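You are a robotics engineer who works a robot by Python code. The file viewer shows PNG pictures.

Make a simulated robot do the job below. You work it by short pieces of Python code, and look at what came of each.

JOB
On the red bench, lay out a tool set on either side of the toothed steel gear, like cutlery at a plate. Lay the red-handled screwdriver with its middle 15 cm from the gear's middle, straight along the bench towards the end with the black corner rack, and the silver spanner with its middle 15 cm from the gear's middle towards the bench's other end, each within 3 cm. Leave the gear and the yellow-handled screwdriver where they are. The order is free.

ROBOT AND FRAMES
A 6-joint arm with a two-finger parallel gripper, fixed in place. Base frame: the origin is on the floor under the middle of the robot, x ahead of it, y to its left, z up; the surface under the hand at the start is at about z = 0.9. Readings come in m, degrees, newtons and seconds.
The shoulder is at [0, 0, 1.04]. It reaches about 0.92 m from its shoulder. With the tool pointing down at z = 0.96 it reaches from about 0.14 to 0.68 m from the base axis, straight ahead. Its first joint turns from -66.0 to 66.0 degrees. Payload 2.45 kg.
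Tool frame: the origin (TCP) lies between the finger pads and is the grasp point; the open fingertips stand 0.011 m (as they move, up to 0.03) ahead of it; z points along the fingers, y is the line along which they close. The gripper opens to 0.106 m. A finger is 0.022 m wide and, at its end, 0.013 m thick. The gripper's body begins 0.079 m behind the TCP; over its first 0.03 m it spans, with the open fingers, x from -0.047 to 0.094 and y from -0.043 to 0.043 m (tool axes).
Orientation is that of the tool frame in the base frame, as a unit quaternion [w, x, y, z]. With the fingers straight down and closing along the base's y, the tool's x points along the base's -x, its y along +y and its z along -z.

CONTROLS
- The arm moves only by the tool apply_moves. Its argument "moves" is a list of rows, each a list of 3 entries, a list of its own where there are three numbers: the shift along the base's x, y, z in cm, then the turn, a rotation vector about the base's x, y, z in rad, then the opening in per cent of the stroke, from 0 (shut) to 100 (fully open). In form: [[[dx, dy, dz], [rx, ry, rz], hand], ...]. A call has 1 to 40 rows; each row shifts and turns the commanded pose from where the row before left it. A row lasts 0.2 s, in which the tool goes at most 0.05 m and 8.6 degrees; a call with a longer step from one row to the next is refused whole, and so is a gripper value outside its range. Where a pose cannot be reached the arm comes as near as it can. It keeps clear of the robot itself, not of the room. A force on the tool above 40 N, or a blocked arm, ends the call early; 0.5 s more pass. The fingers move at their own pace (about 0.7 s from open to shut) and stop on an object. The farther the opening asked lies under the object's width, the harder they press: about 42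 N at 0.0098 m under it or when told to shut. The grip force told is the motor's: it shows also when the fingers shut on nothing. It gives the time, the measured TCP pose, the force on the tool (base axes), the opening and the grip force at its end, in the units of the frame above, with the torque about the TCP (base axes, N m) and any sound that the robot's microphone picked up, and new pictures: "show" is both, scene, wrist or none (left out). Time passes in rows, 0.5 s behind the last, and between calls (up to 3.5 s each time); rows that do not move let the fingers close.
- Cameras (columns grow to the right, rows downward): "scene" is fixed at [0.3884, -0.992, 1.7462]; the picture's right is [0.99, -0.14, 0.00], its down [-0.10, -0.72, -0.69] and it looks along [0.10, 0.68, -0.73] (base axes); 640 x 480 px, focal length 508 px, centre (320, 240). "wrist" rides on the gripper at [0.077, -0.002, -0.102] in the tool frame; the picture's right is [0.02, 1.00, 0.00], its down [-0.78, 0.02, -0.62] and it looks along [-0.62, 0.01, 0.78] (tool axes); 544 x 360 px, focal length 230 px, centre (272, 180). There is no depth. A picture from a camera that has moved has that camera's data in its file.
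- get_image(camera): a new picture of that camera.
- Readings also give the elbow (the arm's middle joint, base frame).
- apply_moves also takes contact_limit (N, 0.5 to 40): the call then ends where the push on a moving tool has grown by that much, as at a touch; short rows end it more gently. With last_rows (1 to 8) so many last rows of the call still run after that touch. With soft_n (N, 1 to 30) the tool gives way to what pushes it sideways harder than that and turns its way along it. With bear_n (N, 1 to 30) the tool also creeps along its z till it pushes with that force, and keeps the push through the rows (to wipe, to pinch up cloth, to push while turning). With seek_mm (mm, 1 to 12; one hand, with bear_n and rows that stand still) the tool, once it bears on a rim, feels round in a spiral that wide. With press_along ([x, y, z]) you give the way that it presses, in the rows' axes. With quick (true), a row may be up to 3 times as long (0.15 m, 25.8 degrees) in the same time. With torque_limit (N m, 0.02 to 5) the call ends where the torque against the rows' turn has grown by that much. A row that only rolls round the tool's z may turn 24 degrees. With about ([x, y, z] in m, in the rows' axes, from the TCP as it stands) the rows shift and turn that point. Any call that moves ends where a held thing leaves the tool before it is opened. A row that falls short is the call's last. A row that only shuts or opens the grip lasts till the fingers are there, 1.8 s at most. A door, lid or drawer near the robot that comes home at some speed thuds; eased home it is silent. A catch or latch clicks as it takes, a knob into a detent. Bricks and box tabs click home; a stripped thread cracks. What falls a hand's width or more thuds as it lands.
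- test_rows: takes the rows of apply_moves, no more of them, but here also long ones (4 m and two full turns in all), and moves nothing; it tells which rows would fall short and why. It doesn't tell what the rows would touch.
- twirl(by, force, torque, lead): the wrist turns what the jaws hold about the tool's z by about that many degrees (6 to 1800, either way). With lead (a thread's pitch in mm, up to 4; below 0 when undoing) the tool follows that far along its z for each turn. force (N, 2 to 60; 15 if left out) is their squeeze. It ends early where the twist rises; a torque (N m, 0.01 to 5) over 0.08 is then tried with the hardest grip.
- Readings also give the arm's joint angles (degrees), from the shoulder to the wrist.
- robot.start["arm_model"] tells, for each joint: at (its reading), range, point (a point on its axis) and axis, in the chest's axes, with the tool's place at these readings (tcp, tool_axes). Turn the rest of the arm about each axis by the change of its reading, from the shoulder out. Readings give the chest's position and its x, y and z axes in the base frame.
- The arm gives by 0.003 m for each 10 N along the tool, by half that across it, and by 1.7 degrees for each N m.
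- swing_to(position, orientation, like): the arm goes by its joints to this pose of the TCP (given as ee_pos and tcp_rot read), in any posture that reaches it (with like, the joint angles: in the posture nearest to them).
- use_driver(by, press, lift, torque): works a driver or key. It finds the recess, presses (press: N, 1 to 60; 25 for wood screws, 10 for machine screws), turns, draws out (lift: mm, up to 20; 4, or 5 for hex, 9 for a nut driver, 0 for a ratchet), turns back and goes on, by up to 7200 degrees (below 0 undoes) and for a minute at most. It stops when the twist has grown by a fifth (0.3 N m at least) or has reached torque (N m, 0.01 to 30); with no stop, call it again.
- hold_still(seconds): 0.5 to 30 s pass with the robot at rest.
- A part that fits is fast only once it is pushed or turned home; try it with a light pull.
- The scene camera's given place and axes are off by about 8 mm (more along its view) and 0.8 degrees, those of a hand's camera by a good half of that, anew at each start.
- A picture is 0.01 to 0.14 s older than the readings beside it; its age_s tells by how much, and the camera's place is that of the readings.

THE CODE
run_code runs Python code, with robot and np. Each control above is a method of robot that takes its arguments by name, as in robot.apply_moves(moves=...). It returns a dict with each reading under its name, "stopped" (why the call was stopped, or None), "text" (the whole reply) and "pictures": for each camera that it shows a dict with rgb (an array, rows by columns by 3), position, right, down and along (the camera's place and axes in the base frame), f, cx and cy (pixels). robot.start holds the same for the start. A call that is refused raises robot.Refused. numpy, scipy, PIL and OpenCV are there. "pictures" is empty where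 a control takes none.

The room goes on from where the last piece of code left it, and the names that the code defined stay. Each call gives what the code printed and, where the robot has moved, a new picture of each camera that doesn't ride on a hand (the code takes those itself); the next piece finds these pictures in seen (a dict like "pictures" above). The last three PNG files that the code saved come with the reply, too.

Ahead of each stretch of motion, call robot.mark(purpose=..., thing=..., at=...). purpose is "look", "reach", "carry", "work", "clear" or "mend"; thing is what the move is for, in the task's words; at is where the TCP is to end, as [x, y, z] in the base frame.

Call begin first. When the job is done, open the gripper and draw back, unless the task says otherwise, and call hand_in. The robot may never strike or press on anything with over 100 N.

Request:
begin()

```text
The code runs in /workdir/runs/start0.
time: 0.0
ee_pos: [0.3179, -0.03, 1.1284]
tcp_rot: [0.001, -0.001, 1.0, -0.001]
force: [-0.1, 0.7, -0.2]
moment: [-0.04, 0.02, -0.04]
finger_gap: 0.1057
gripper_force: 0.1
joint angles: [5.4, -12.8, 0.0, 88.1, 0.0, 90.0, -5.3]
elbow: [-0.0692, 0.0068, 1.3446]
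chest position: [-0.0008, 0.0006, 1.0404]
chest axes: [[1.0, -0.0002, 0.0], [0.0002, 1.0, 0.0], [0.0, 0.0, 1.0]]
at 0 s; pictures: scene
```

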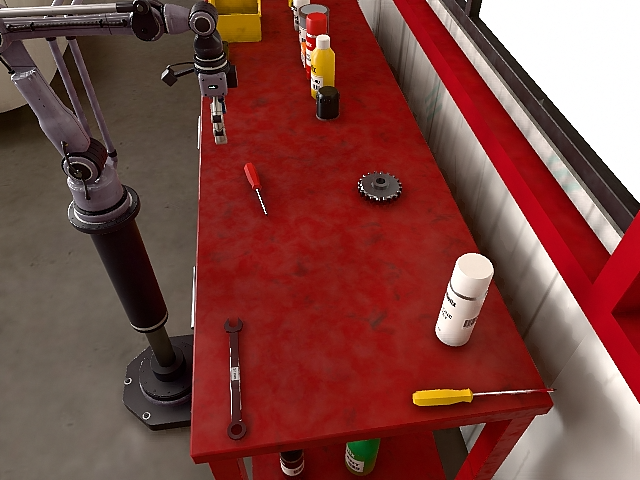

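```python
from PIL import Image
import numpy as np
print({k:v for k,v in robot.start.items() if k not in('pictures',)})
s=robot.get_image(camera='scene'); w=robot.get_image(camera='wrist')
print(s.keys())
S0=s['pictures']['scene']; W0=w['pictures']['wrist']
for p in (S0,W0): print({k:v for k,v in p.items() if k!='rgb'})
Image.fromarray(S0['rgb']).resize((1600,1200),Image.LANCZOS).save('s0.png')
Image.fromarray(W0['rgb']).resize((1088,720),Image.LANCZOS).save('w0.png')
```

```text
{'stopped': None, 'text': 'time: 0.0\nee_pos: [0.3179, -0.03, 1.1284]\ntcp_rot: [0.001, -0.001, 1.0, -0.001]\nforce: [-0.1, 0.7, -0.2]\nmoment: [-0.04, 0.02, -0.04]\nfinger_gap: 0.1057\ngripper_force: 0.1\njoint angles: [5.4, -12.8, 0.0, 88.1, 0.0, 90.0, -5.3]\nelbow: [-0.0692, 0.0068, 1.3446]\nchest position: [-0.0008, 0.0006, 1.0404]\nchest axes: [[1.0, -0.0002, 0.0], [0.0002, 1.0, 0.0], [0.0, 0.0, 1.0]]', 'time': 0.0, 'ee_pos': [0.3179, -0.03, 1.1284], 'tcp_rot': [0.001, -0.001, 1.0, -0.001], 'force': [-0.1, 0.7, -0.2], 'moment': [-0.04, 0.02, -0.04], 'finger_gap': 0.1057, 'gripper_force': 0.1, 'joint angles': [5.4, -12.8, 0.0, 88.1, 0.0, 90.0, -5.3], 'elbow': [-0.0692, 0.0068, 1.3446], 'chest position': [-0.0008, 0.0006, 1.0404], 'chest axes': [[1.0, -0.0002, 0.0], [0.0002, 1.0, 0.0], [0.0, 0.0, 1.0]], 'arm_model': {'at': [5.35, -12.82, 0.0, 88.13, 0.04, 89.95, -5.35], 'range': [[-64.0, 64.0], [-52.0, 84.0], [0.0, 0.0], [28.0, 167.0], [-164.0, 164.0], [-115.0, 115.0], [-172.0, 172.0]], 'point': [[0.0, 0.0, -0.115], [0.0, 0.0, 0.0], [-0.0207, 0.0019, 0.0913], [-0.0689, 0.0065, 0.3042], [0.2177, -0.0204, 0.3136], [0.3172, -0.0297, 0.3136], [0.3173, -0.0297, 0.2496]], 'axis': [[0.0, 0.0, -1.0], [0.0, 0.0, 0.0], [0.0, 0.0, 0.0], [0.0, 0.0, 0.0], [0.9957, -0.0933, 0.0], [0.0933, 0.9956, 0.0007],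 [0.0009, 0.0006, -1.0]], 'slides': [False, False, False, False, False, False, False], 'tcp': [0.3175, -0.0296, 0.0876], 'tool_axes': [[-1.0, 0.0, -0.0009], [0.0, 1.0, 0.0006], [0.0009, 0.0006, -1.0]]}}
dict_keys(['stopped', 'text', 'taken', 'pictures'])
{'position': array([ 0.3884, -0.992 ,  1.7462]), 'right': array([ 0.9901, -0.1405,  0.    ]), 'down': array([-0.1021, -0.7196, -0.6869]), 'along': array([ 0.0965,  0.6801, -0.7268]), 'f': 507.8, 'cx': 320.0, 'cy': 240.0, 'age_s': 0.067}
{'position': array([ 0.2402, -0.0317,  1.2305]), 'right': array([-2.180e-02,  9.998e-01, -6.000e-04]), 'down': array([0.7823, 0.0174, 0.6227]), 'along': array([ 0.6226,  0.0131, -0.7824]), 'f': 230.4, 'cx': 272.0, 'cy': 180.0, 'age_s': 0.053}
at 0 s; pictures: s0.png, w0.png
```

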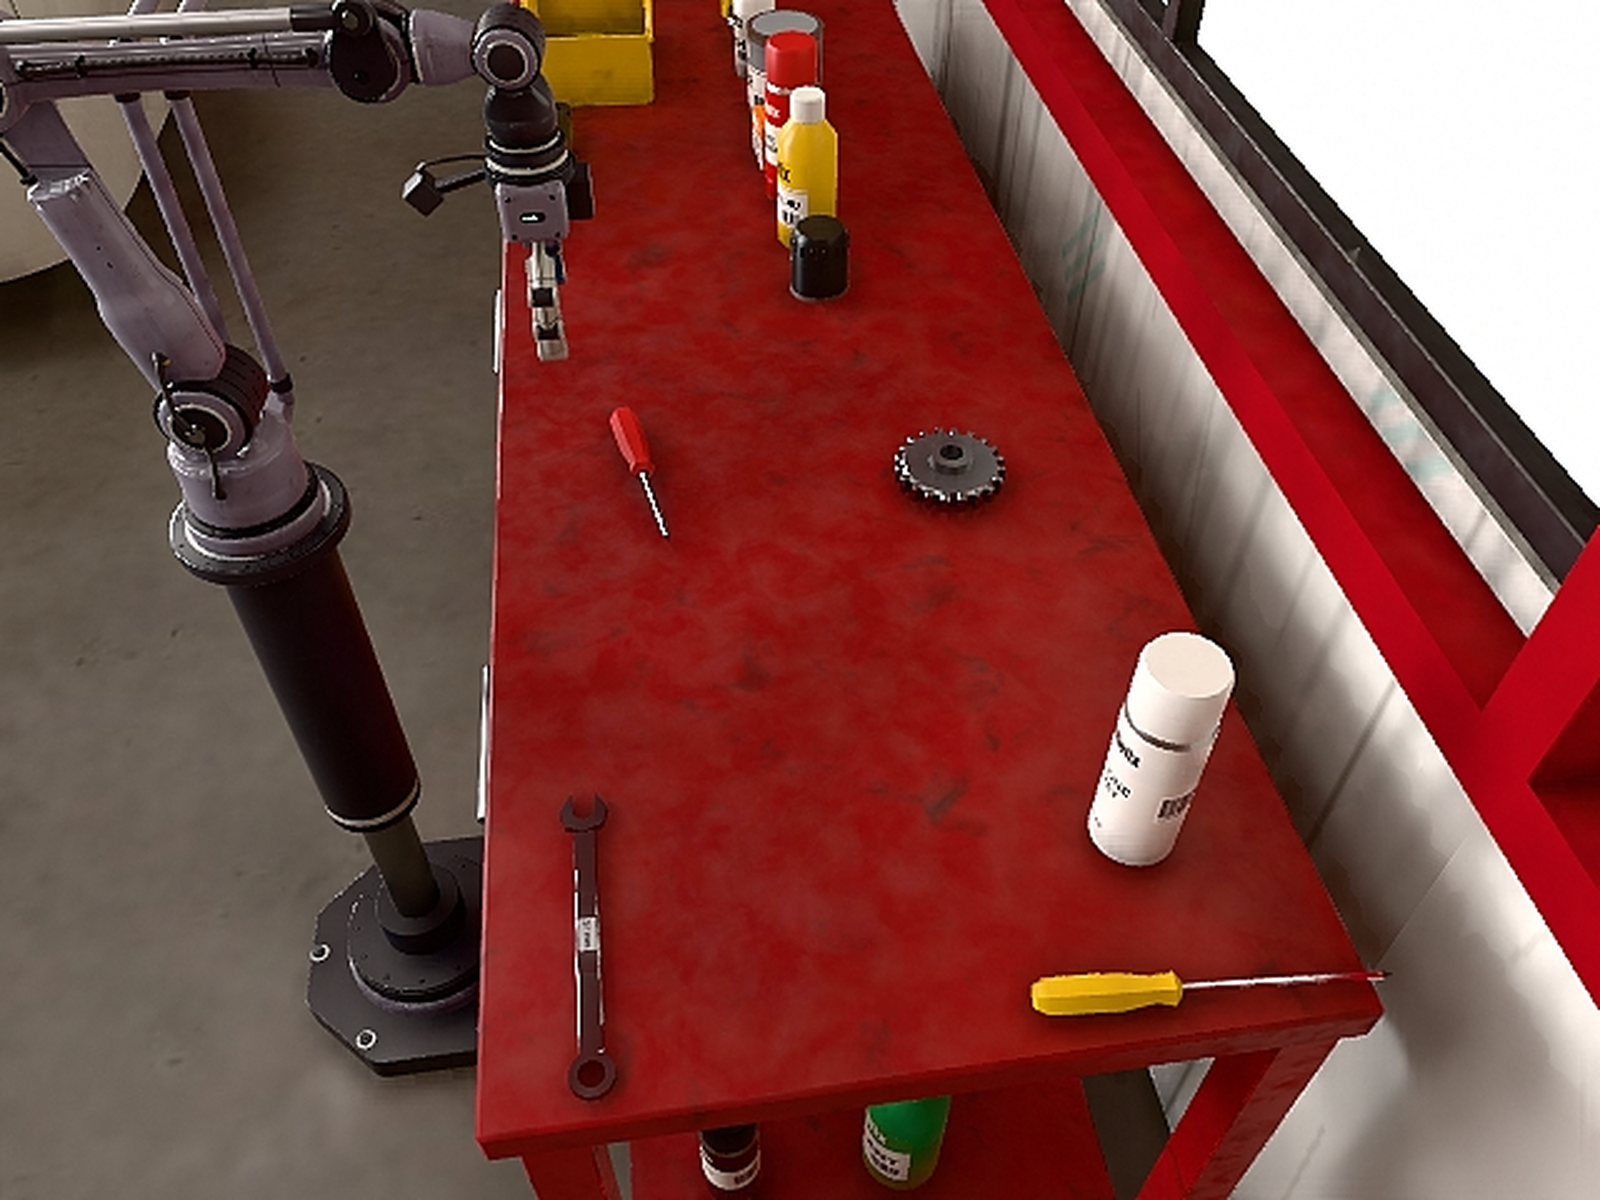

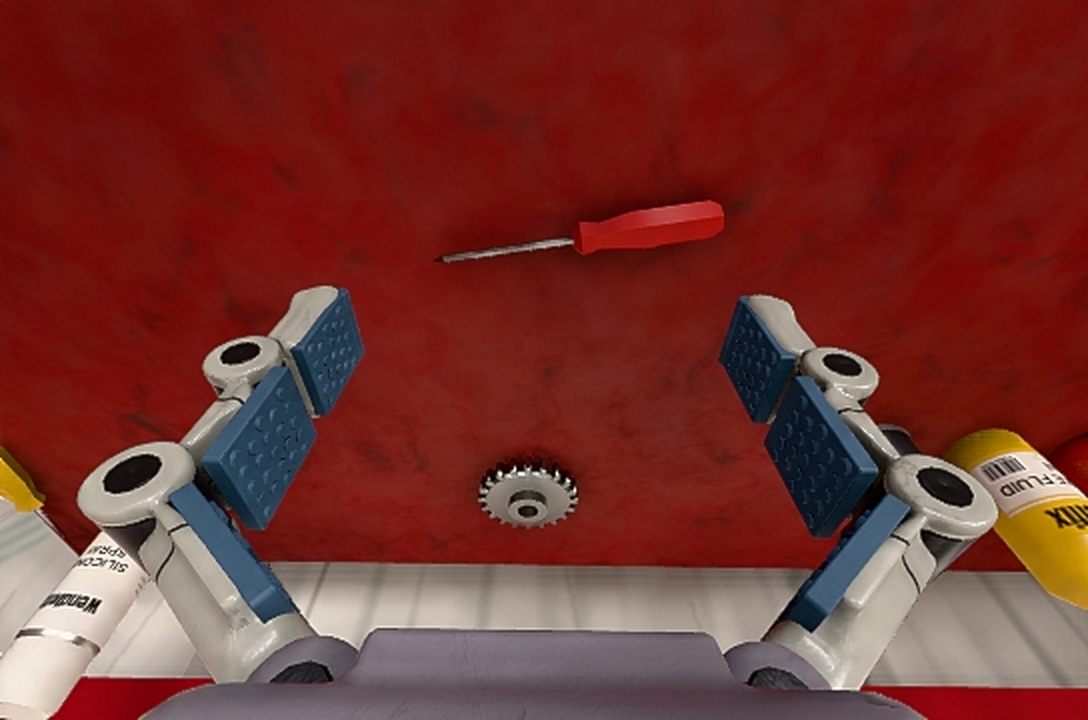

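```python
def ray(P,u,v):
    d=P['along']+P['right']*(u-P['cx'])/P['f']+P['down']*(v-P['cy'])/P['f']; return d/np.linalg.norm(d)
def onz(P,u,v,z):
    d=ray(P,u,v); return P['position']+d*(z-P['position'][2])/d[2]
def proj(P,X):
    r=np.array(X)-P['position']; z=r@P['along']; return np.array([P['cx']+P['f']*(r@P['right'])/z,P['cy']+P['f']*(r@P['down'])/z])
def tri(obs):
    A=np.zeros((3,3));b=np.zeros(3)
    for P,u,v in obs:
        d=ray(P,u,v);M=np.eye(3)-np.outer(d,d);A+=M;b+=M@P['position']
    X=np.linalg.solve(A,b); return X,[np.round(proj(P,X)-[u,v],1) for P,u,v in obs]
def crop(P,box,k,name,g=1.0):
    a=(255*(P['rgb']/255.)**g).astype(np.uint8)
    Image.fromarray(a).crop(box).resize(((box[2]-box[0])*k,(box[3]-box[1])*k),Image.BICUBIC).save(name)
np.set_printoptions(precision=4,suppress=True)
print('gear hole',tri([(S0,951/2.5,452/2.5),(W0,527/2,511/2)]))
print('sd tip',tri([(S0,668/2.5,540/2.5),(W0,435/2,261/2)]))
print('sd butt',tri([(S0,620/2.5,410/2.5),(W0,724/2,217/2)]))
print('sd neck',tri([(S0,644/2.5,472/2.5),(W0,576/2,240/2)]))
for n,(u,v) in dict(spo=(584,795),spr=(592,1100),spm=(587,935),c1=(476,1141),c2=(1383,1012),l1=(503,270),r1=(893,5),blk=(819,285),can=(1130,835),y1=(1032,995),y2=(1390,975)).items():
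    print(n,onz(S0,u/2.5,v/2.5,0.9))
print(proj(S0,robot.start['ee_pos'])*2.5)
crop(S0,(200,300,280,450),8,'a.png',0.7)
crop(S0,(220,145,420,225),7,'b.png',0.8)
crop(S0,(150,0,480,130),4,'c.png',0.6)
```

```text
gear hole (array([ 0.6778, -0.0444,  0.9349]), [array([ 1.3, -2.8]), array([-1.6, -3.2])])
sd tip (array([ 0.3925, -0.1123,  0.9126]), [array([ 2.4, -1.7]), array([-1.8, -4.5])])
sd butt (array([0.3552, 0.0947, 0.9116]), [array([ 1.8, -1.7]), array([-1.4, -4.5])])
sd neck (array([ 0.375 , -0.0078,  0.9103]), [array([ 2.1, -1.6]), array([-1.5, -4.4])])
spo [ 0.2993 -0.3886  0.9   ]
spr [ 0.2985 -0.6359  0.9   ]
spm [ 0.2984 -0.5132  0.9   ]
c1 [ 0.2226 -0.6523  0.9   ]
c2 [ 0.85   -0.6516  0.9   ]
l1 [0.2208 0.3972 0.9   ]
r1 [0.8417 1.1129 0.9   ]
blk [0.5962 0.3108 0.9   ]
can [ 0.7203 -0.4863  0.9   ]
y1 [ 0.6094 -0.6047  0.9   ]
y2 [ 0.8676 -0.6259  0.9   ]
[562.6925 298.1711]
at 0 s; pictures: a.png, b.png, c.png
```

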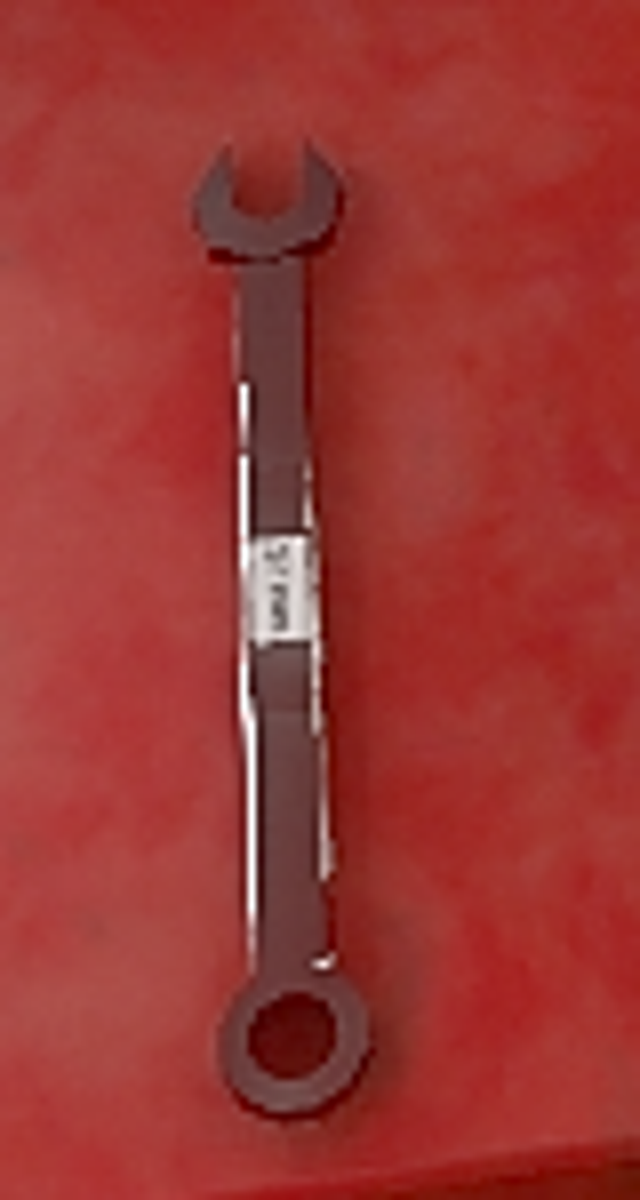

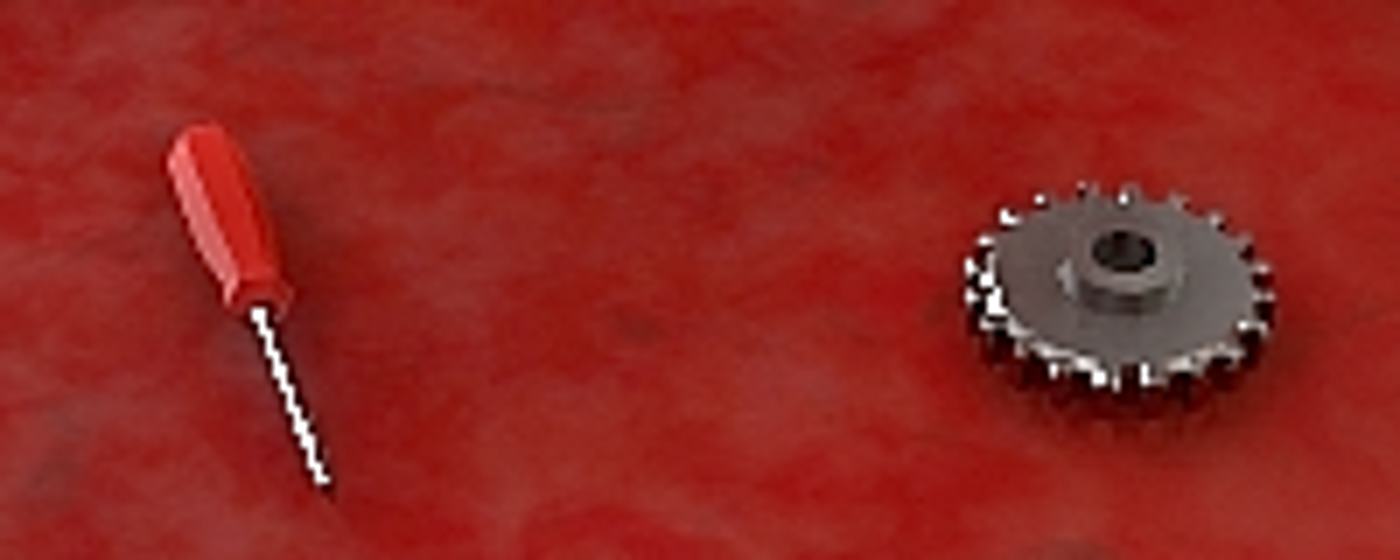

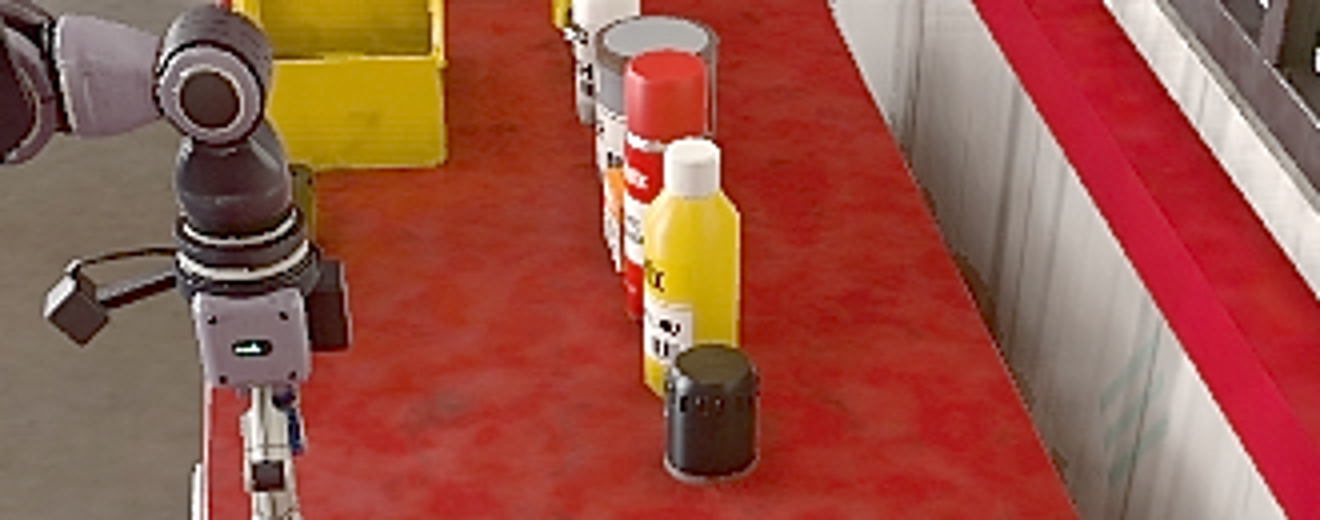

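```python
from scipy.spatial.transform import Rotation as Rot
def q2R(q): return Rot.from_quat([q[1],q[2],q[3],q[0]])
RD=Rot.from_matrix(np.diag([-1.,1,-1]))
def ori(yaw,lean=0): return Rot.from_euler('z',yaw,degrees=True)*Rot.from_euler('y',-lean,degrees=True)*RD
cur=dict(p=np.array(robot.start['ee_pos']),R=q2R(robot.start['tcp_rot']),g=100.)
def row_to(p,R,g=100,p0=None,R0=None):
    p0=cur['p'] if p0 is None else p0; R0=cur['R'] if R0 is None else R0
    return [list(map(float,(np.array(p)-p0)*100)),list(map(float,(R*R0.inv()).as_rotvec())),g]
for p,y,l in [((0.298,-0.513,0.93),-90,0),((0.298,-0.49,1.03),-90,0),((0.675,-0.195,0.93),0,0),((0.66,-0.195,0.93),0,0),((0.65,-0.195,0.93),0,0),((0.65,-0.195,0.98),0,0),((0.675,-0.195,0.93),0,5),((0.675,-0.195,0.98),0,8),((0.675,0.105,0.93),0,0)]:
    r=robot.test_rows(moves=[row_to(p,ori(y,l))]); print(p,y,l,r['text'])
print(onz(W0,527/2,511/2,0.93),onz(S0,951/2.5,452/2.5,0.93))
```

```text
(0.298, -0.513, 0.93) -90 0 every row is in reach
(0.298, -0.49, 1.03) -90 0 every row is in reach
(0.675, -0.195, 0.93) 0 0 would fall short: row 1 (row 1: the arm is stretched; short by 0.017 m and 0.0 degrees; no clear posture reaches the last pose from here; it does with the tool turned by [0.0, -30.0, 0.0] degrees about the base axes)
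(0.66, -0.195, 0.93) 0 0 every row is in reach
(0.65, -0.195, 0.93) 0 0 every row is in reach
(0.65, -0.195, 0.98) 0 0 every row is in reach
(0.675, -0.195, 0.93) 0 5 every row is in reach
(0.675, -0.195, 0.98) 0 8 every row is in reach
(0.675, 0.105, 0.93) 0 0 every row is in reach
[ 0.6973 -0.0411  0.93  ] [ 0.6738 -0.0489  0.93  ]
at 0 s; pictures: scene
```

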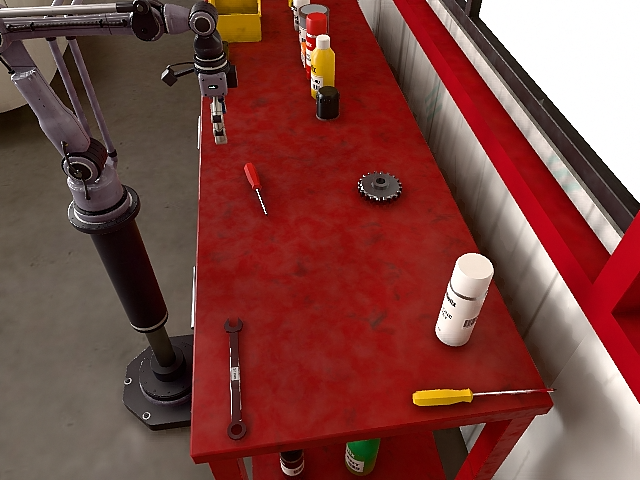

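```python
from scipy.interpolate import CubicSpline
from scipy.spatial.transform import Slerp
def upd(r):
    cur['m']=np.array(r['ee_pos']); cur['mR']=q2R(r['tcp_rot']); return r
def path(ctrl,R1,g1=None,n=None,rw=(0,1),gw=(0,1),vmax=0.046,wmax=8.0):
    # Bezier from the commanded pose through control points, eased at both ends
    C=np.array([cur['p']]+[np.array(c,float) for c in ctrl]); R0=cur['R']; g0=cur['g']; g1=g0 if g1 is None else g1
    from math import comb
    t=np.linspace(0,1,600); k=len(C)-1
    B=sum(comb(k,i)*((1-t)**(k-i)*t**i)[:,None]*C[i] for i in range(k+1))
    L=np.r_[0,np.cumsum(np.linalg.norm(np.diff(B,axis=0),axis=1))]; L/=L[-1]
    rv=(R1*R0.inv()).as_rotvec()
    v=np.minimum(1,np.minimum(t,1-t)/0.28); v=np.sin(v*np.pi/2); E=np.cumsum(v); E=(E-E[0])/(E[-1]-E[0])
    for N in range(n or 2,41):
        s=np.interp(np.linspace(0,1,N+1),t,E)
        P=np.stack([np.interp(s,L,B[:,j]) for j in range(3)],1)
        a=np.clip((s-rw[0])/(rw[1]-rw[0]),0,1); gg=g0+(g1-g0)*np.clip((s-gw[0])/(gw[1]-gw[0]),0,1)
        if np.linalg.norm(np.diff(P,axis=0),axis=1).max()<=vmax and np.degrees(np.diff(a).max()*np.linalg.norm(rv))<=wmax: break
    rows=[[list(map(float,(P[i+1]-P[i])*100)),list(map(float,rv*(a[i+1]-a[i]))),float(gg[i+1])] for i in range(N)]
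    return rows
def run(rows,**kw):
    r=upd(robot.apply_moves(moves=rows,**kw))
    if r['stopped']:
        cur['p']=cur['m'].copy()
        for x in rows: cur['R']=Rot.from_rotvec(x[1])*cur['R']
    else:
        for x in rows:
            cur['p']=cur['p']+np.array(x[0])/100; cur['R']=Rot.from_rotvec(x[1])*cur['R']
    cur['g']=rows[-1][2]; print(r['text']); return r
def save(P,name,k=2,g=0.8): crop(P,(0,0,P['rgb'].shape[1],P['rgb'].shape[0]),k,name,g)
rows=path([(0.312,-0.33,1.12),(0.308,-0.485,1.03)],ori(-90,5),g1=40)
print(len(rows),robot.test_rows(moves=rows)['text'])
robot.mark(purpose='reach',thing='silver spanner',at=[0.308,-0.497,0.93])
r1=run(rows,show='wrist'); W1=robot.get_image(camera='wrist')['pictures']['wrist']; save(W1,'w1.png',3)
```

```text
15 every row is in reach
time: 3.5
ee_pos: [0.3068, -0.4868, 1.0282]
tcp_rot: [0.031, 0.707, 0.706, -0.03]
force: [0.7, -0.4, -0.5]
moment: [-0.02, 0.0, -0.02]
finger_gap: 0.043
gripper_force: 0.2
joint angles: [56.7, 33.8, 0.0, 99.0, -2.6, 85.9, 33.4]
elbow: [0.0964, -0.1429, 1.2974]
joints allow a turn about the tool's z of: [130.0, -200.0]
chest position: [-0.0008, 0.0006, 1.0404]
chest axes: [[1.0, 0.0, 0.0], [0.0, 1.0, 0.0], [0.0, 0.0, 1.0]]
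at 4 s; pictures: scene, w1.png
```

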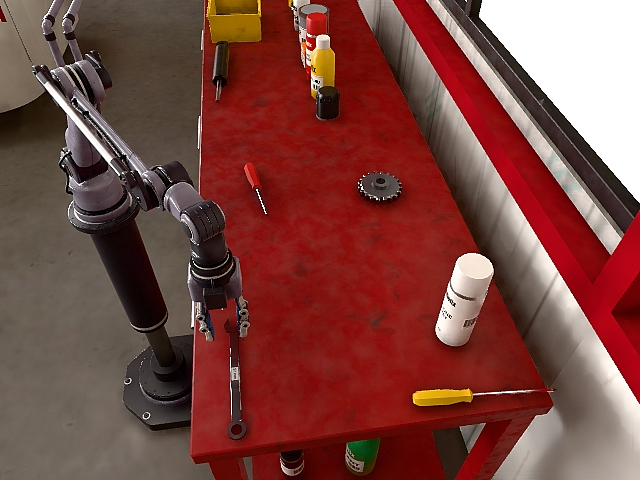

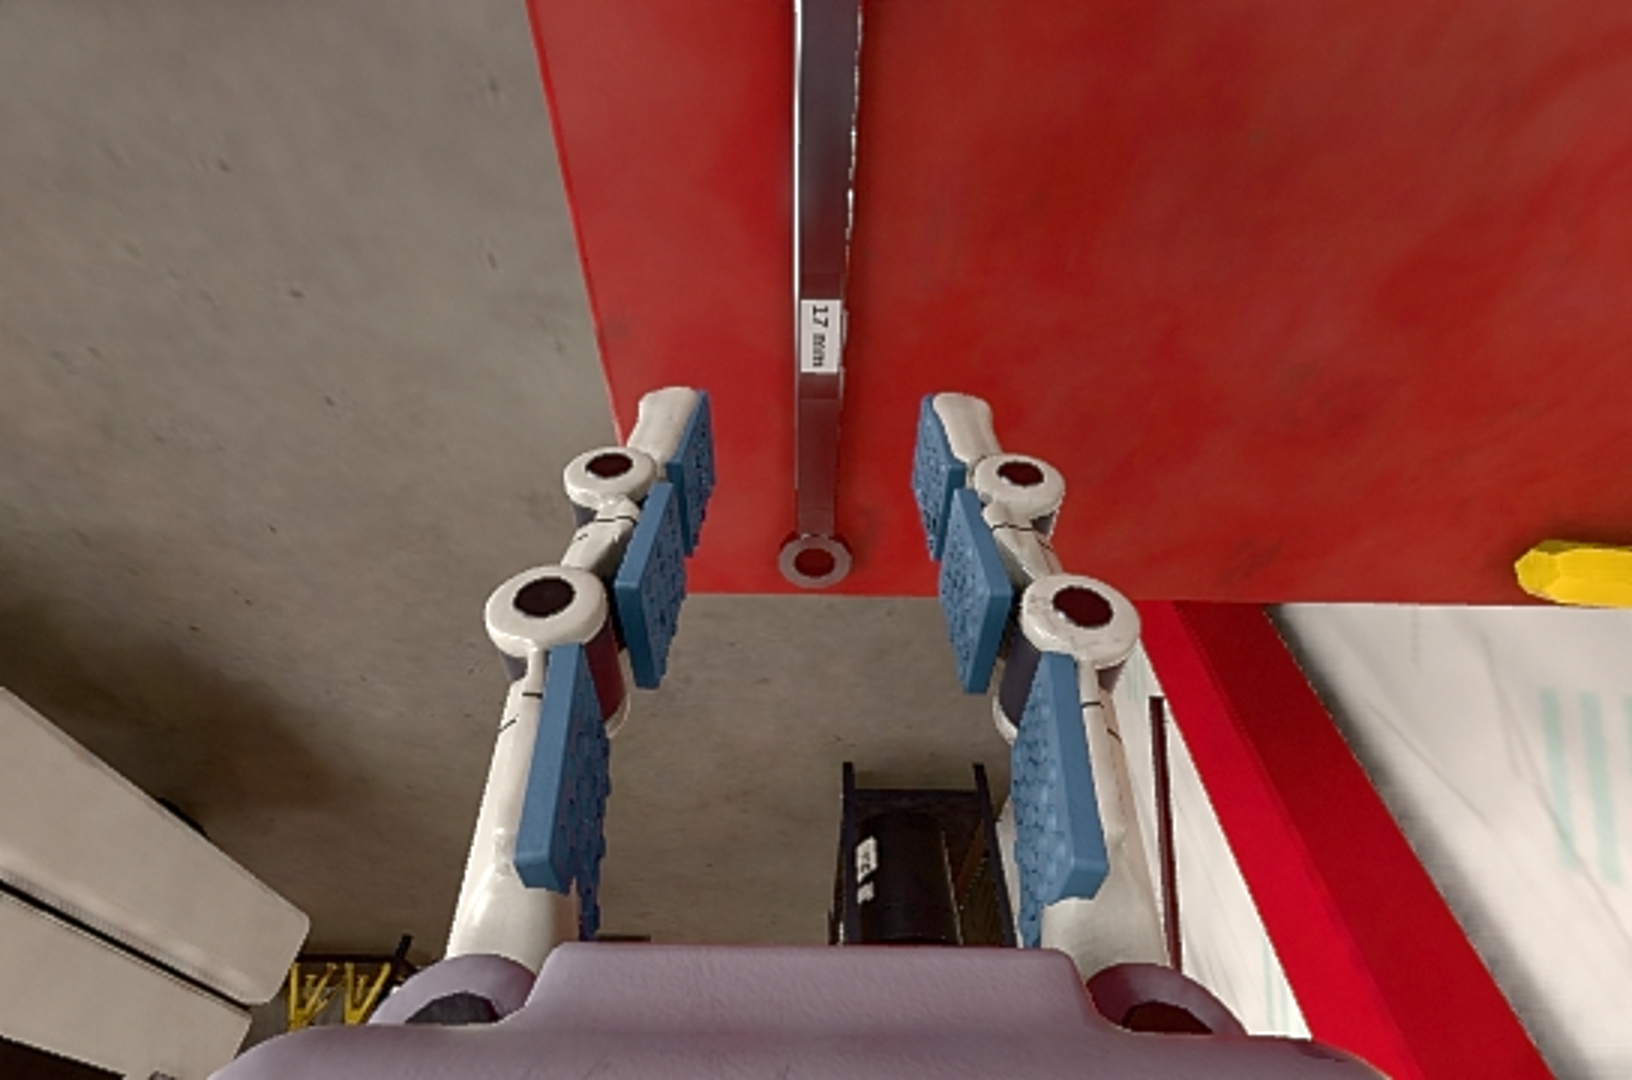

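```python
ims=[robot.get_image(camera='wrist')['pictures']['wrist'] for i in range(6)]
W1=dict(ims[0]); W1['rgb']=np.mean([i['rgb'] for i in ims],0)
S1=seen['scene']
for n,(u,v) in dict(l1=(848,765),l2=(979,765),l3=(830,912),o=(407,936),o2=(630,937),w=(1010,800)).items(): print(n,onz(W1,u/3,v/3,0))
crop(W1,(240,220,410,330),8,'a.png',0.5)
crop(W1,(0,220,230,360),6,'b.png',0.5)
crop(S1,(0,0,640,130),3,'c.png',0.6)
```

```text
l1 [ 0.4525 -2.4489  0.    ]
l2 [ 0.8742 -2.441   0.    ]
l3 [ 0.4402 -3.7671  0.    ]
o [-1.5943 -4.1261  0.    ]
o2 [-0.5192 -4.1221  0.    ]
w [ 1.0252 -2.678   0.    ]
at 4 s; pictures: a.png, b.png, c.png
```

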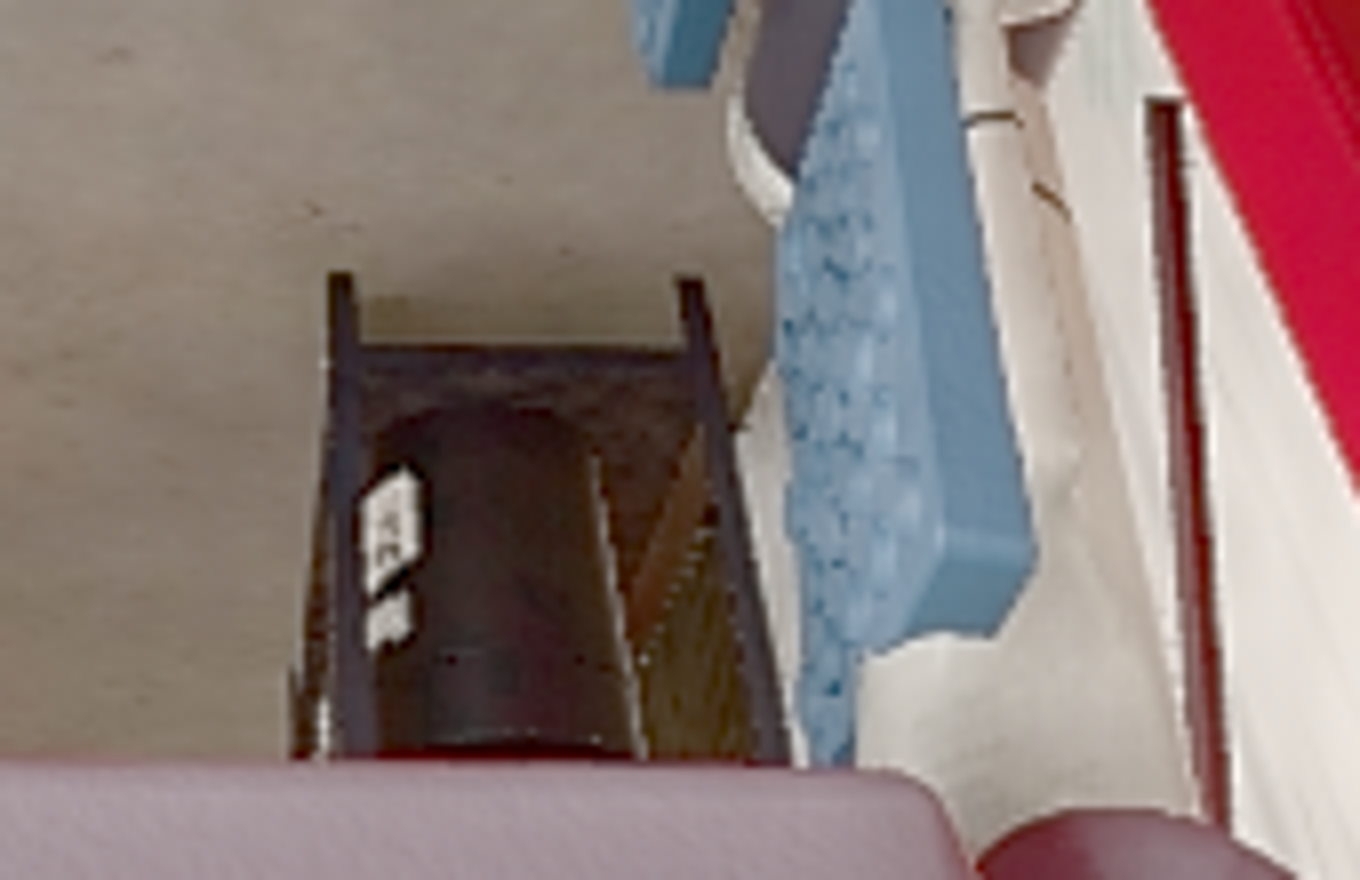

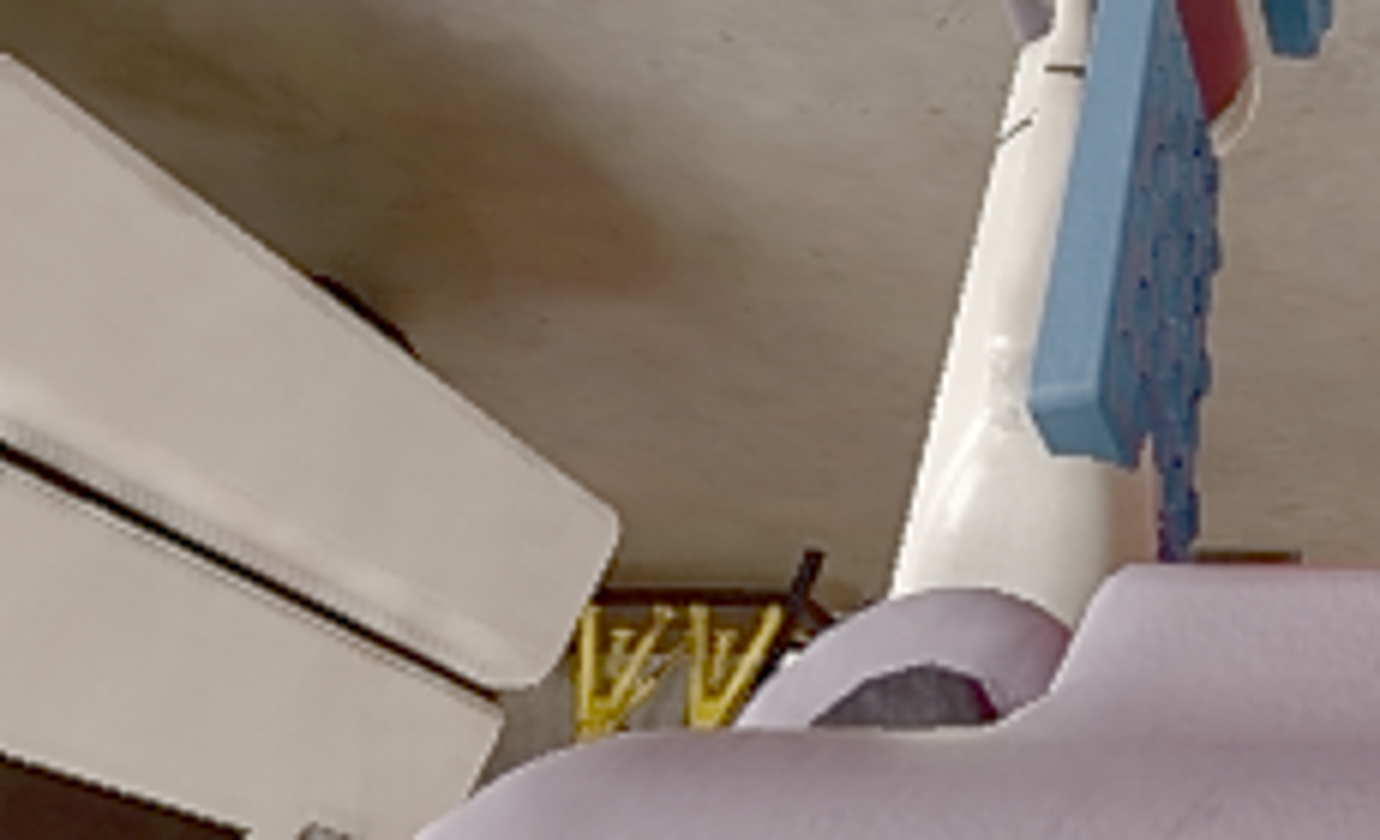

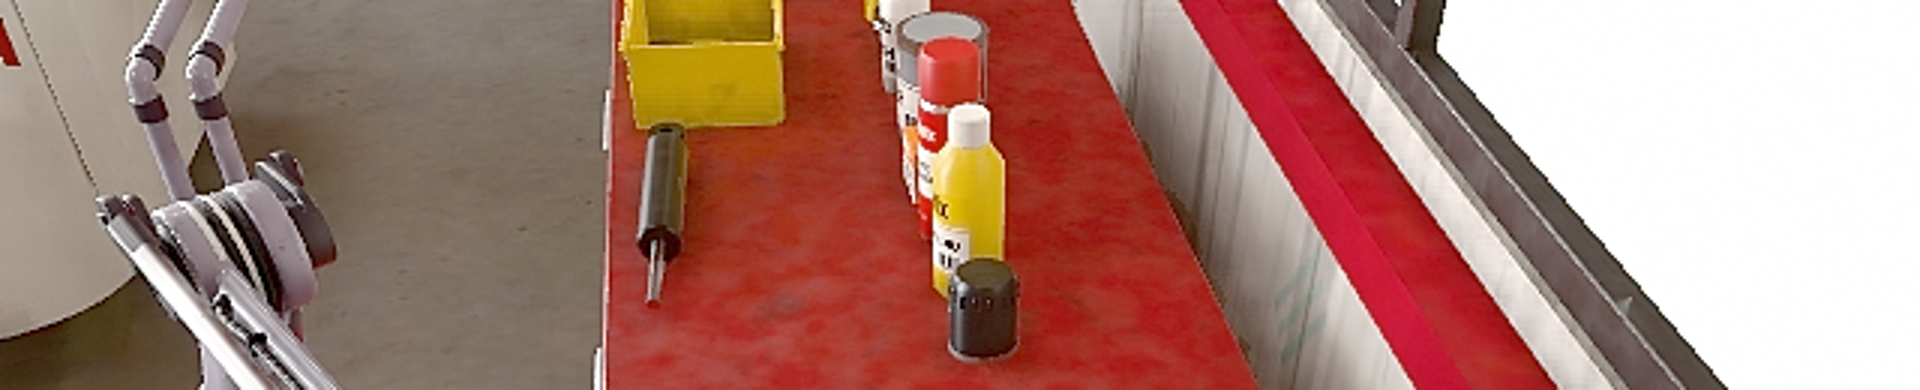

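```python
for n,(u,v) in dict(top=(829,0),lab0=(821.5,299),lab1=(820.5,373),ring=(815,560),end=(815,588),e1=(700,593),e2=(1500,605),l1=(527,0),l2=(617,440)).items(): print(n,onz(W1,u/3,v/3,0.907 if n[0] in 'tr' or n[:2] in('la','en') else 0.9))
sp=lambda u,v:(200+u/8,300+v/8)
for n,(u,v) in dict(tips=(268,140),lab0=(280,536),lab1=(284,642),ring=(293,1036),end=(295,1110)).items(): print('S',n,onz(S0,*sp(u,v),0.907))
print(tri([(W1,815/3,560/3),(S0,*sp(293,1036))]),tri([(W1,821.5/3,299/3),(S0,*sp(280,536))]))
print(proj(S1,cur['m']+cur['mR'].apply([0,0.0215,0.029])),proj(S1,cur['m']+cur['mR'].apply([0,-0.0215,0.029])))
for x in(.011,-.011):
  for y in (-.0215,.0215): print(proj(W1,cur['m']+cur['mR'].apply([x,y,0.029]))*3)
crop(S1,(180,270,270,360),10,'a.png',0.7)
crop(S0,(190,80,250,155),12,'b.png',0.7)
```

```text
top [ 0.3095 -0.4192  0.907 ]
lab0 [ 0.3096 -0.4956  0.907 ]
lab1 [ 0.31   -0.5223  0.907 ]
ring [ 0.3099 -0.6146  0.907 ]
end [ 0.3102 -0.6328  0.907 ]
e1 [ 0.2556 -0.6449  0.9   ]
e2 [ 0.6439 -0.646   0.9   ]
l1 [ 0.2326 -0.4214  0.9   ]
l2 [ 0.2316 -0.5571  0.9   ]
S tips [ 0.2999 -0.3924  0.907 ]
S lab0 [ 0.2999 -0.503   0.907 ]
S lab1 [ 0.3001 -0.5298  0.907 ]
S ring [ 0.2995 -0.621   0.907 ]
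S end [ 0.2994 -0.6368  0.907 ]
(array([ 0.3046, -0.6191,  0.9034]), [array([-4. ,  0.4]), array([ 3.2, -0.6])]) (array([ 0.3045, -0.499 ,  0.9011]), [array([-5.2,  0.6]), array([ 2.8, -0.6])])
[244.8364 330.958 ] [219.7699 333.9299]
[710.6452 405.4504]
[915.8795 409.3839]
[717.6109 492.4751]
[905.1787 495.718 ]
at 4 s; pictures: a.png, b.png
```

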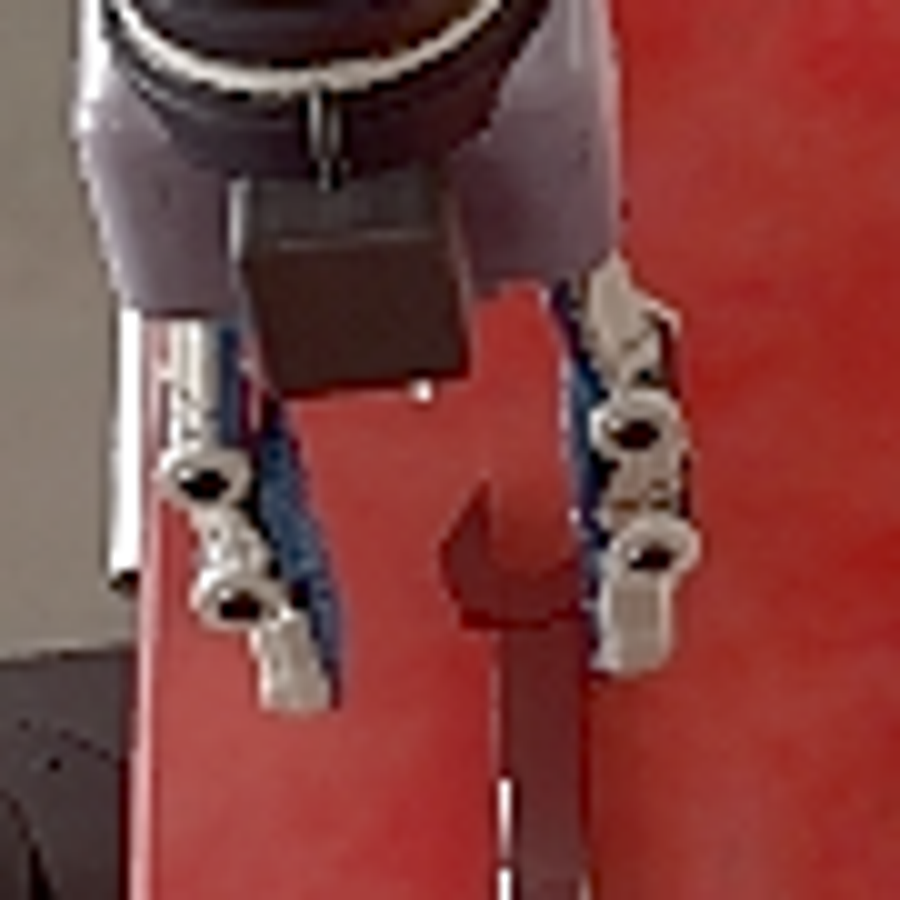

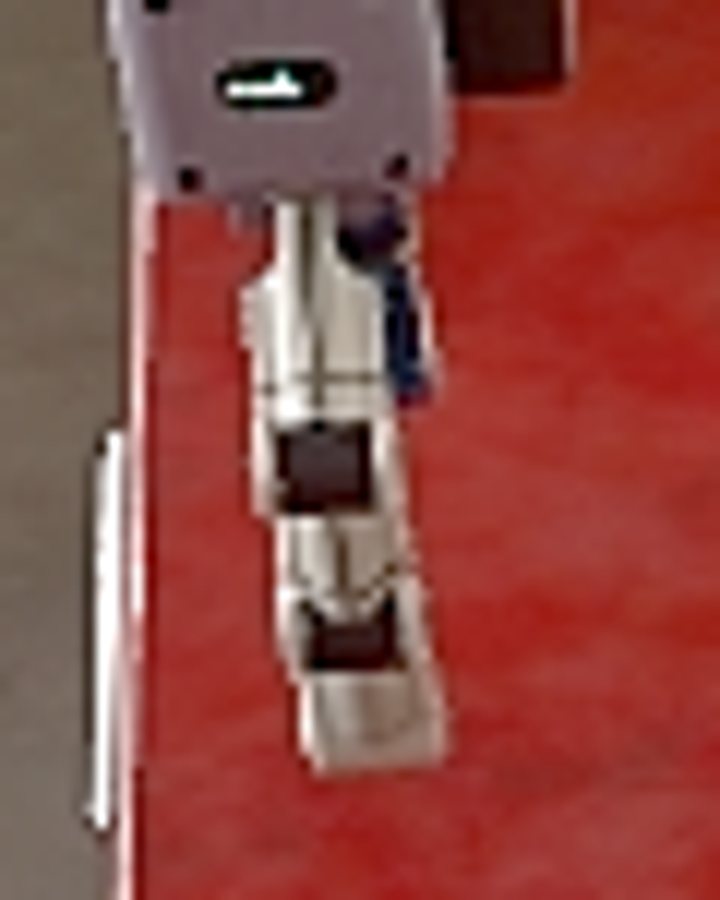

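```python
rows=path([(0.3095,-0.496,0.99),(0.3095,-0.496,0.944)],ori(-90,5),g1=36,vmax=0.03)
robot.mark(purpose='reach',thing='silver spanner',at=[0.309,-0.497,0.931])
r2=run(rows,show='wrist'); W2=robot.get_image(camera='wrist')['pictures']['wrist']; save(W2,'w2.png',3)
```

```text
time: 5.0
ee_pos: [0.3091, -0.4946, 0.9446]
tcp_rot: [0.033, 0.707, 0.706, -0.031]
force: [0.5, -0.1, -0.5]
moment: [-0.01, -0.02, 0.0]
finger_gap: 0.0366
gripper_force: 0.1
joint angles: [57.0, 40.0, 0.0, 112.6, -2.7, 85.7, 33.2]
elbow: [0.1066, -0.1697, 1.2782]
joints allow a turn about the tool's z of: [140.0, -200.0]
chest position: [-0.0008, 0.0006, 1.0404]
chest axes: [[1.0, 0.0, 0.0], [0.0, 1.0, 0.0], [0.0, 0.0, 1.0]]
at 5 s; pictures: scene, w2.png
```

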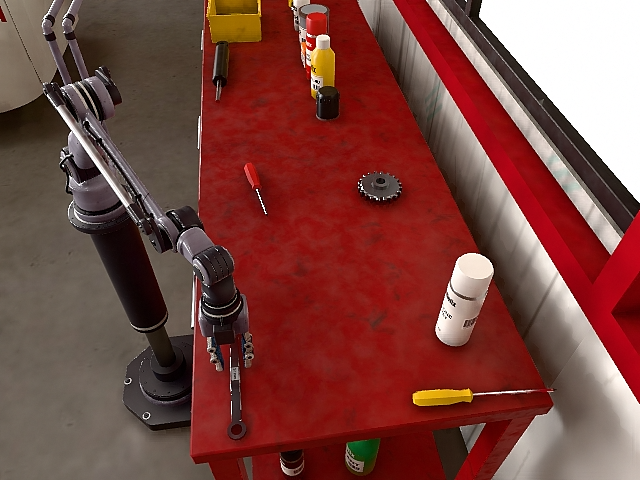

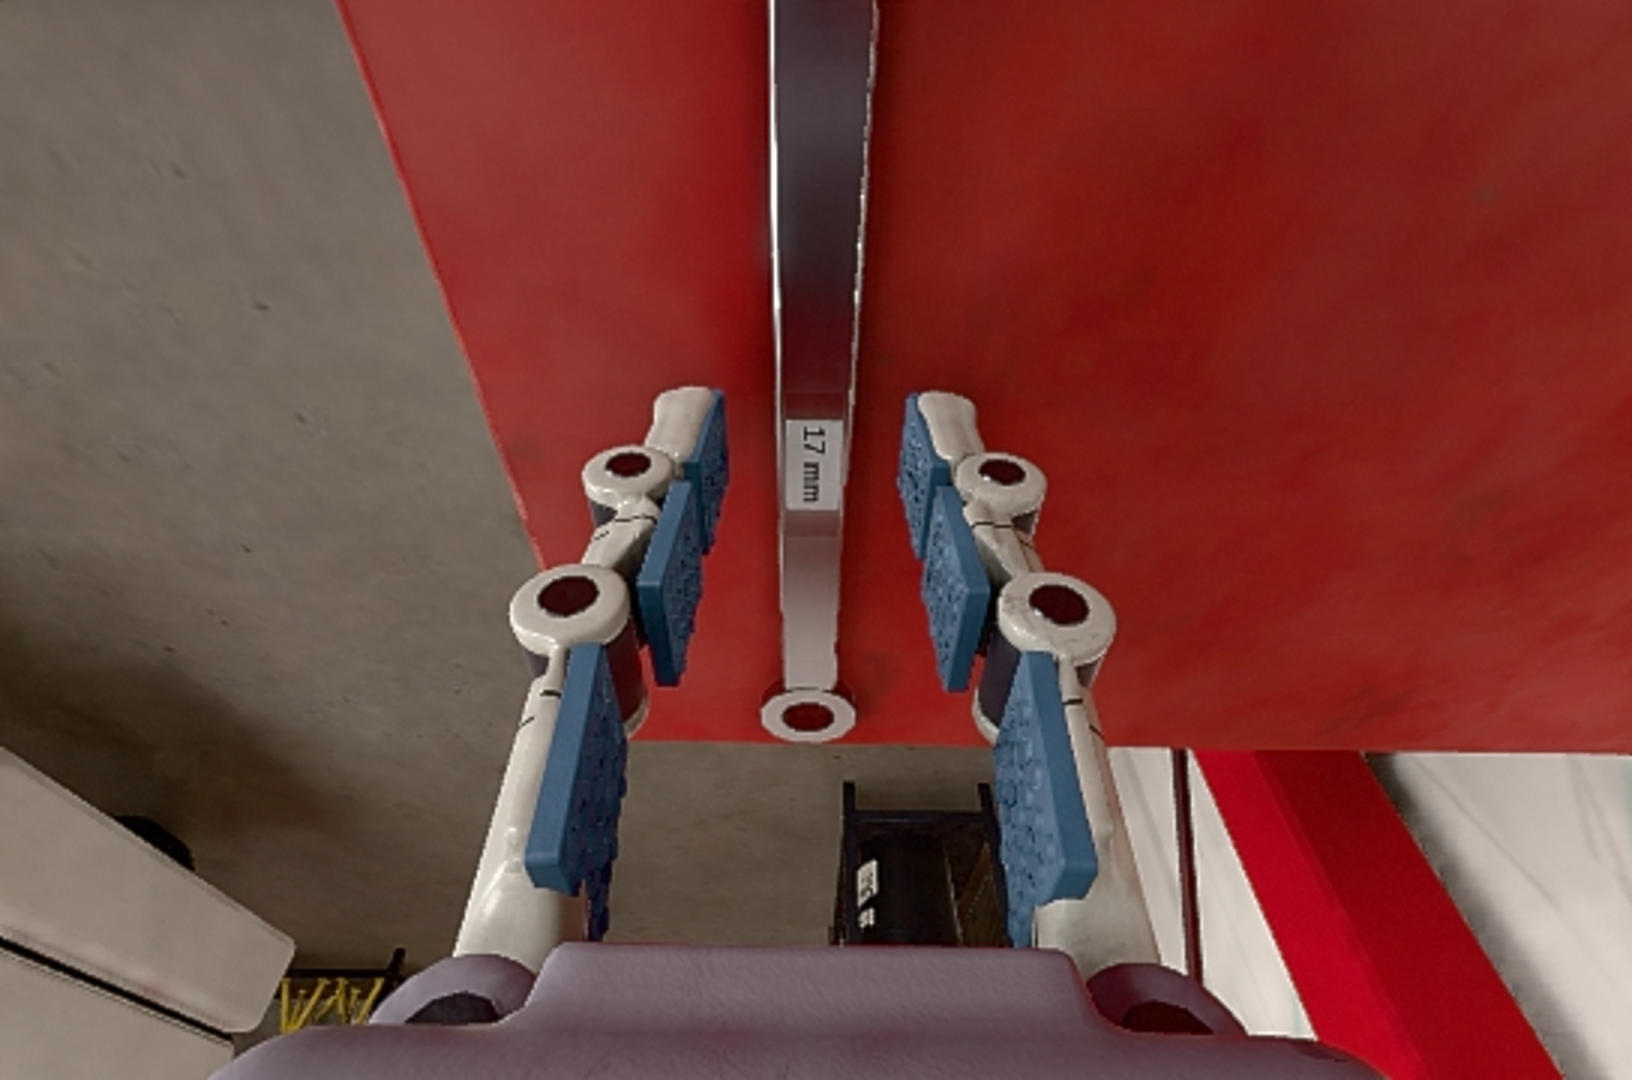

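```python
S2=seen['scene']
for a,b in [((821.5,299),(813.5,420)),((820.5,373),(812.5,510)),((815,560),(808,716))]:
    print(tri([(W1,a[0]/3,a[1]/3),(W2,b[0]/3,b[1]/3)]))
for z in(0.895,0.9,0.905): print(z,onz(W1,900/3,596/3,z),onz(W2,900/3,744/3,z),onz(W1,527/3,0,z),onz(W2,336/3,0,z))
```

```text
(array([ 0.309 , -0.4921,  0.9149]), [array([-0.6, -0. ]), array([0.8, 0. ])])
(array([ 0.3093, -0.5189,  0.913 ]), [array([-0.6, -0. ]), array([0.8, 0. ])])
(array([ 0.3092, -0.6084,  0.9132]), [array([-0.4, -0. ]), array([0.6, 0. ])])
0.895 [ 0.3523 -0.6507  0.895 ] [ 0.3455 -0.6565  0.895 ] [ 0.231  -0.4219  0.895 ] [ 0.2286 -0.4252  0.895 ]
0.9 [ 0.3513 -0.6452  0.9   ] [ 0.3442 -0.6479  0.9   ] [ 0.2326 -0.4214  0.9   ] [ 0.2314 -0.4246  0.9   ]
0.905 [ 0.3502 -0.6397  0.905 ] [ 0.3429 -0.6393  0.905 ] [ 0.2343 -0.4209  0.905 ] [ 0.2341 -0.4241  0.905 ]
at 5 s; pictures: none, as the robot has not moved
```

```python
rows=[[[0,-0.1,-0.45],[0,0,0],33],[[0,-0.1,-0.35],[0,0,0],30],[[0,0,-0.2],[0,0,0],30],[[0,0,-0.12],[0,0,0],30],[[0,0,-0.1],[0,0,0],30]]
r3=run(rows,contact_limit=4)
if not r3['stopped'] and r3['force'][2]<4:
    r4=run([[[0,0,0],[0,0,0],0]])
W3=robot.get_image(camera='wrist')['pictures']['wrist']; save(W3,'w3.png',3)
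```

```text
time: 6.3
ee_pos: [0.3091, -0.4978, 0.929]
tcp_rot: [0.033, 0.707, 0.706, -0.031]
force: [0.3, 0.1, -0.8]
moment: [0.06, 0.03, -0.02]
finger_gap: 0.032
gripper_force: 0.1
joint angles: [57.2, 41.3, 0.0, 114.3, -2.7, 85.7, 33.0]
elbow: [0.1111, -0.1711, 1.2752]
joints allow a turn about the tool's z of: [140.0, -200.0]
chest position: [-0.0008, 0.0006, 1.0404]
chest axes: [[1.0, 0.0, 0.0], [0.0, 1.0, 0.0], [0.0, 0.0, 1.0]]
time: 6.8
ee_pos: [0.3091, -0.4979, 0.929]
tcp_rot: [0.033, 0.707, 0.706, -0.031]
force: [0.1, -0.5, 0.2]
mean force: [0.09, -0.13, -0.17]
moment: [0.05, -0.01, -0.01]
finger_gap: 0.0174
gripper_force: 42.3
joint angles: [57.2, 41.3, 0.0, 114.3, -2.7, 85.7, 33.0]
elbow: [0.1111, -0.1711, 1.2752]
joints allow a turn about the tool's z of: [140.0, -200.0]
chest position: [-0.0008, 0.0006, 1.0404]
chest axes: [[1.0, 0.0, 0.0], [0.0, 1.0, 0.0], [0.0, 0.0, 1.0]]
at 7 s; pictures: scene, w3.png
```

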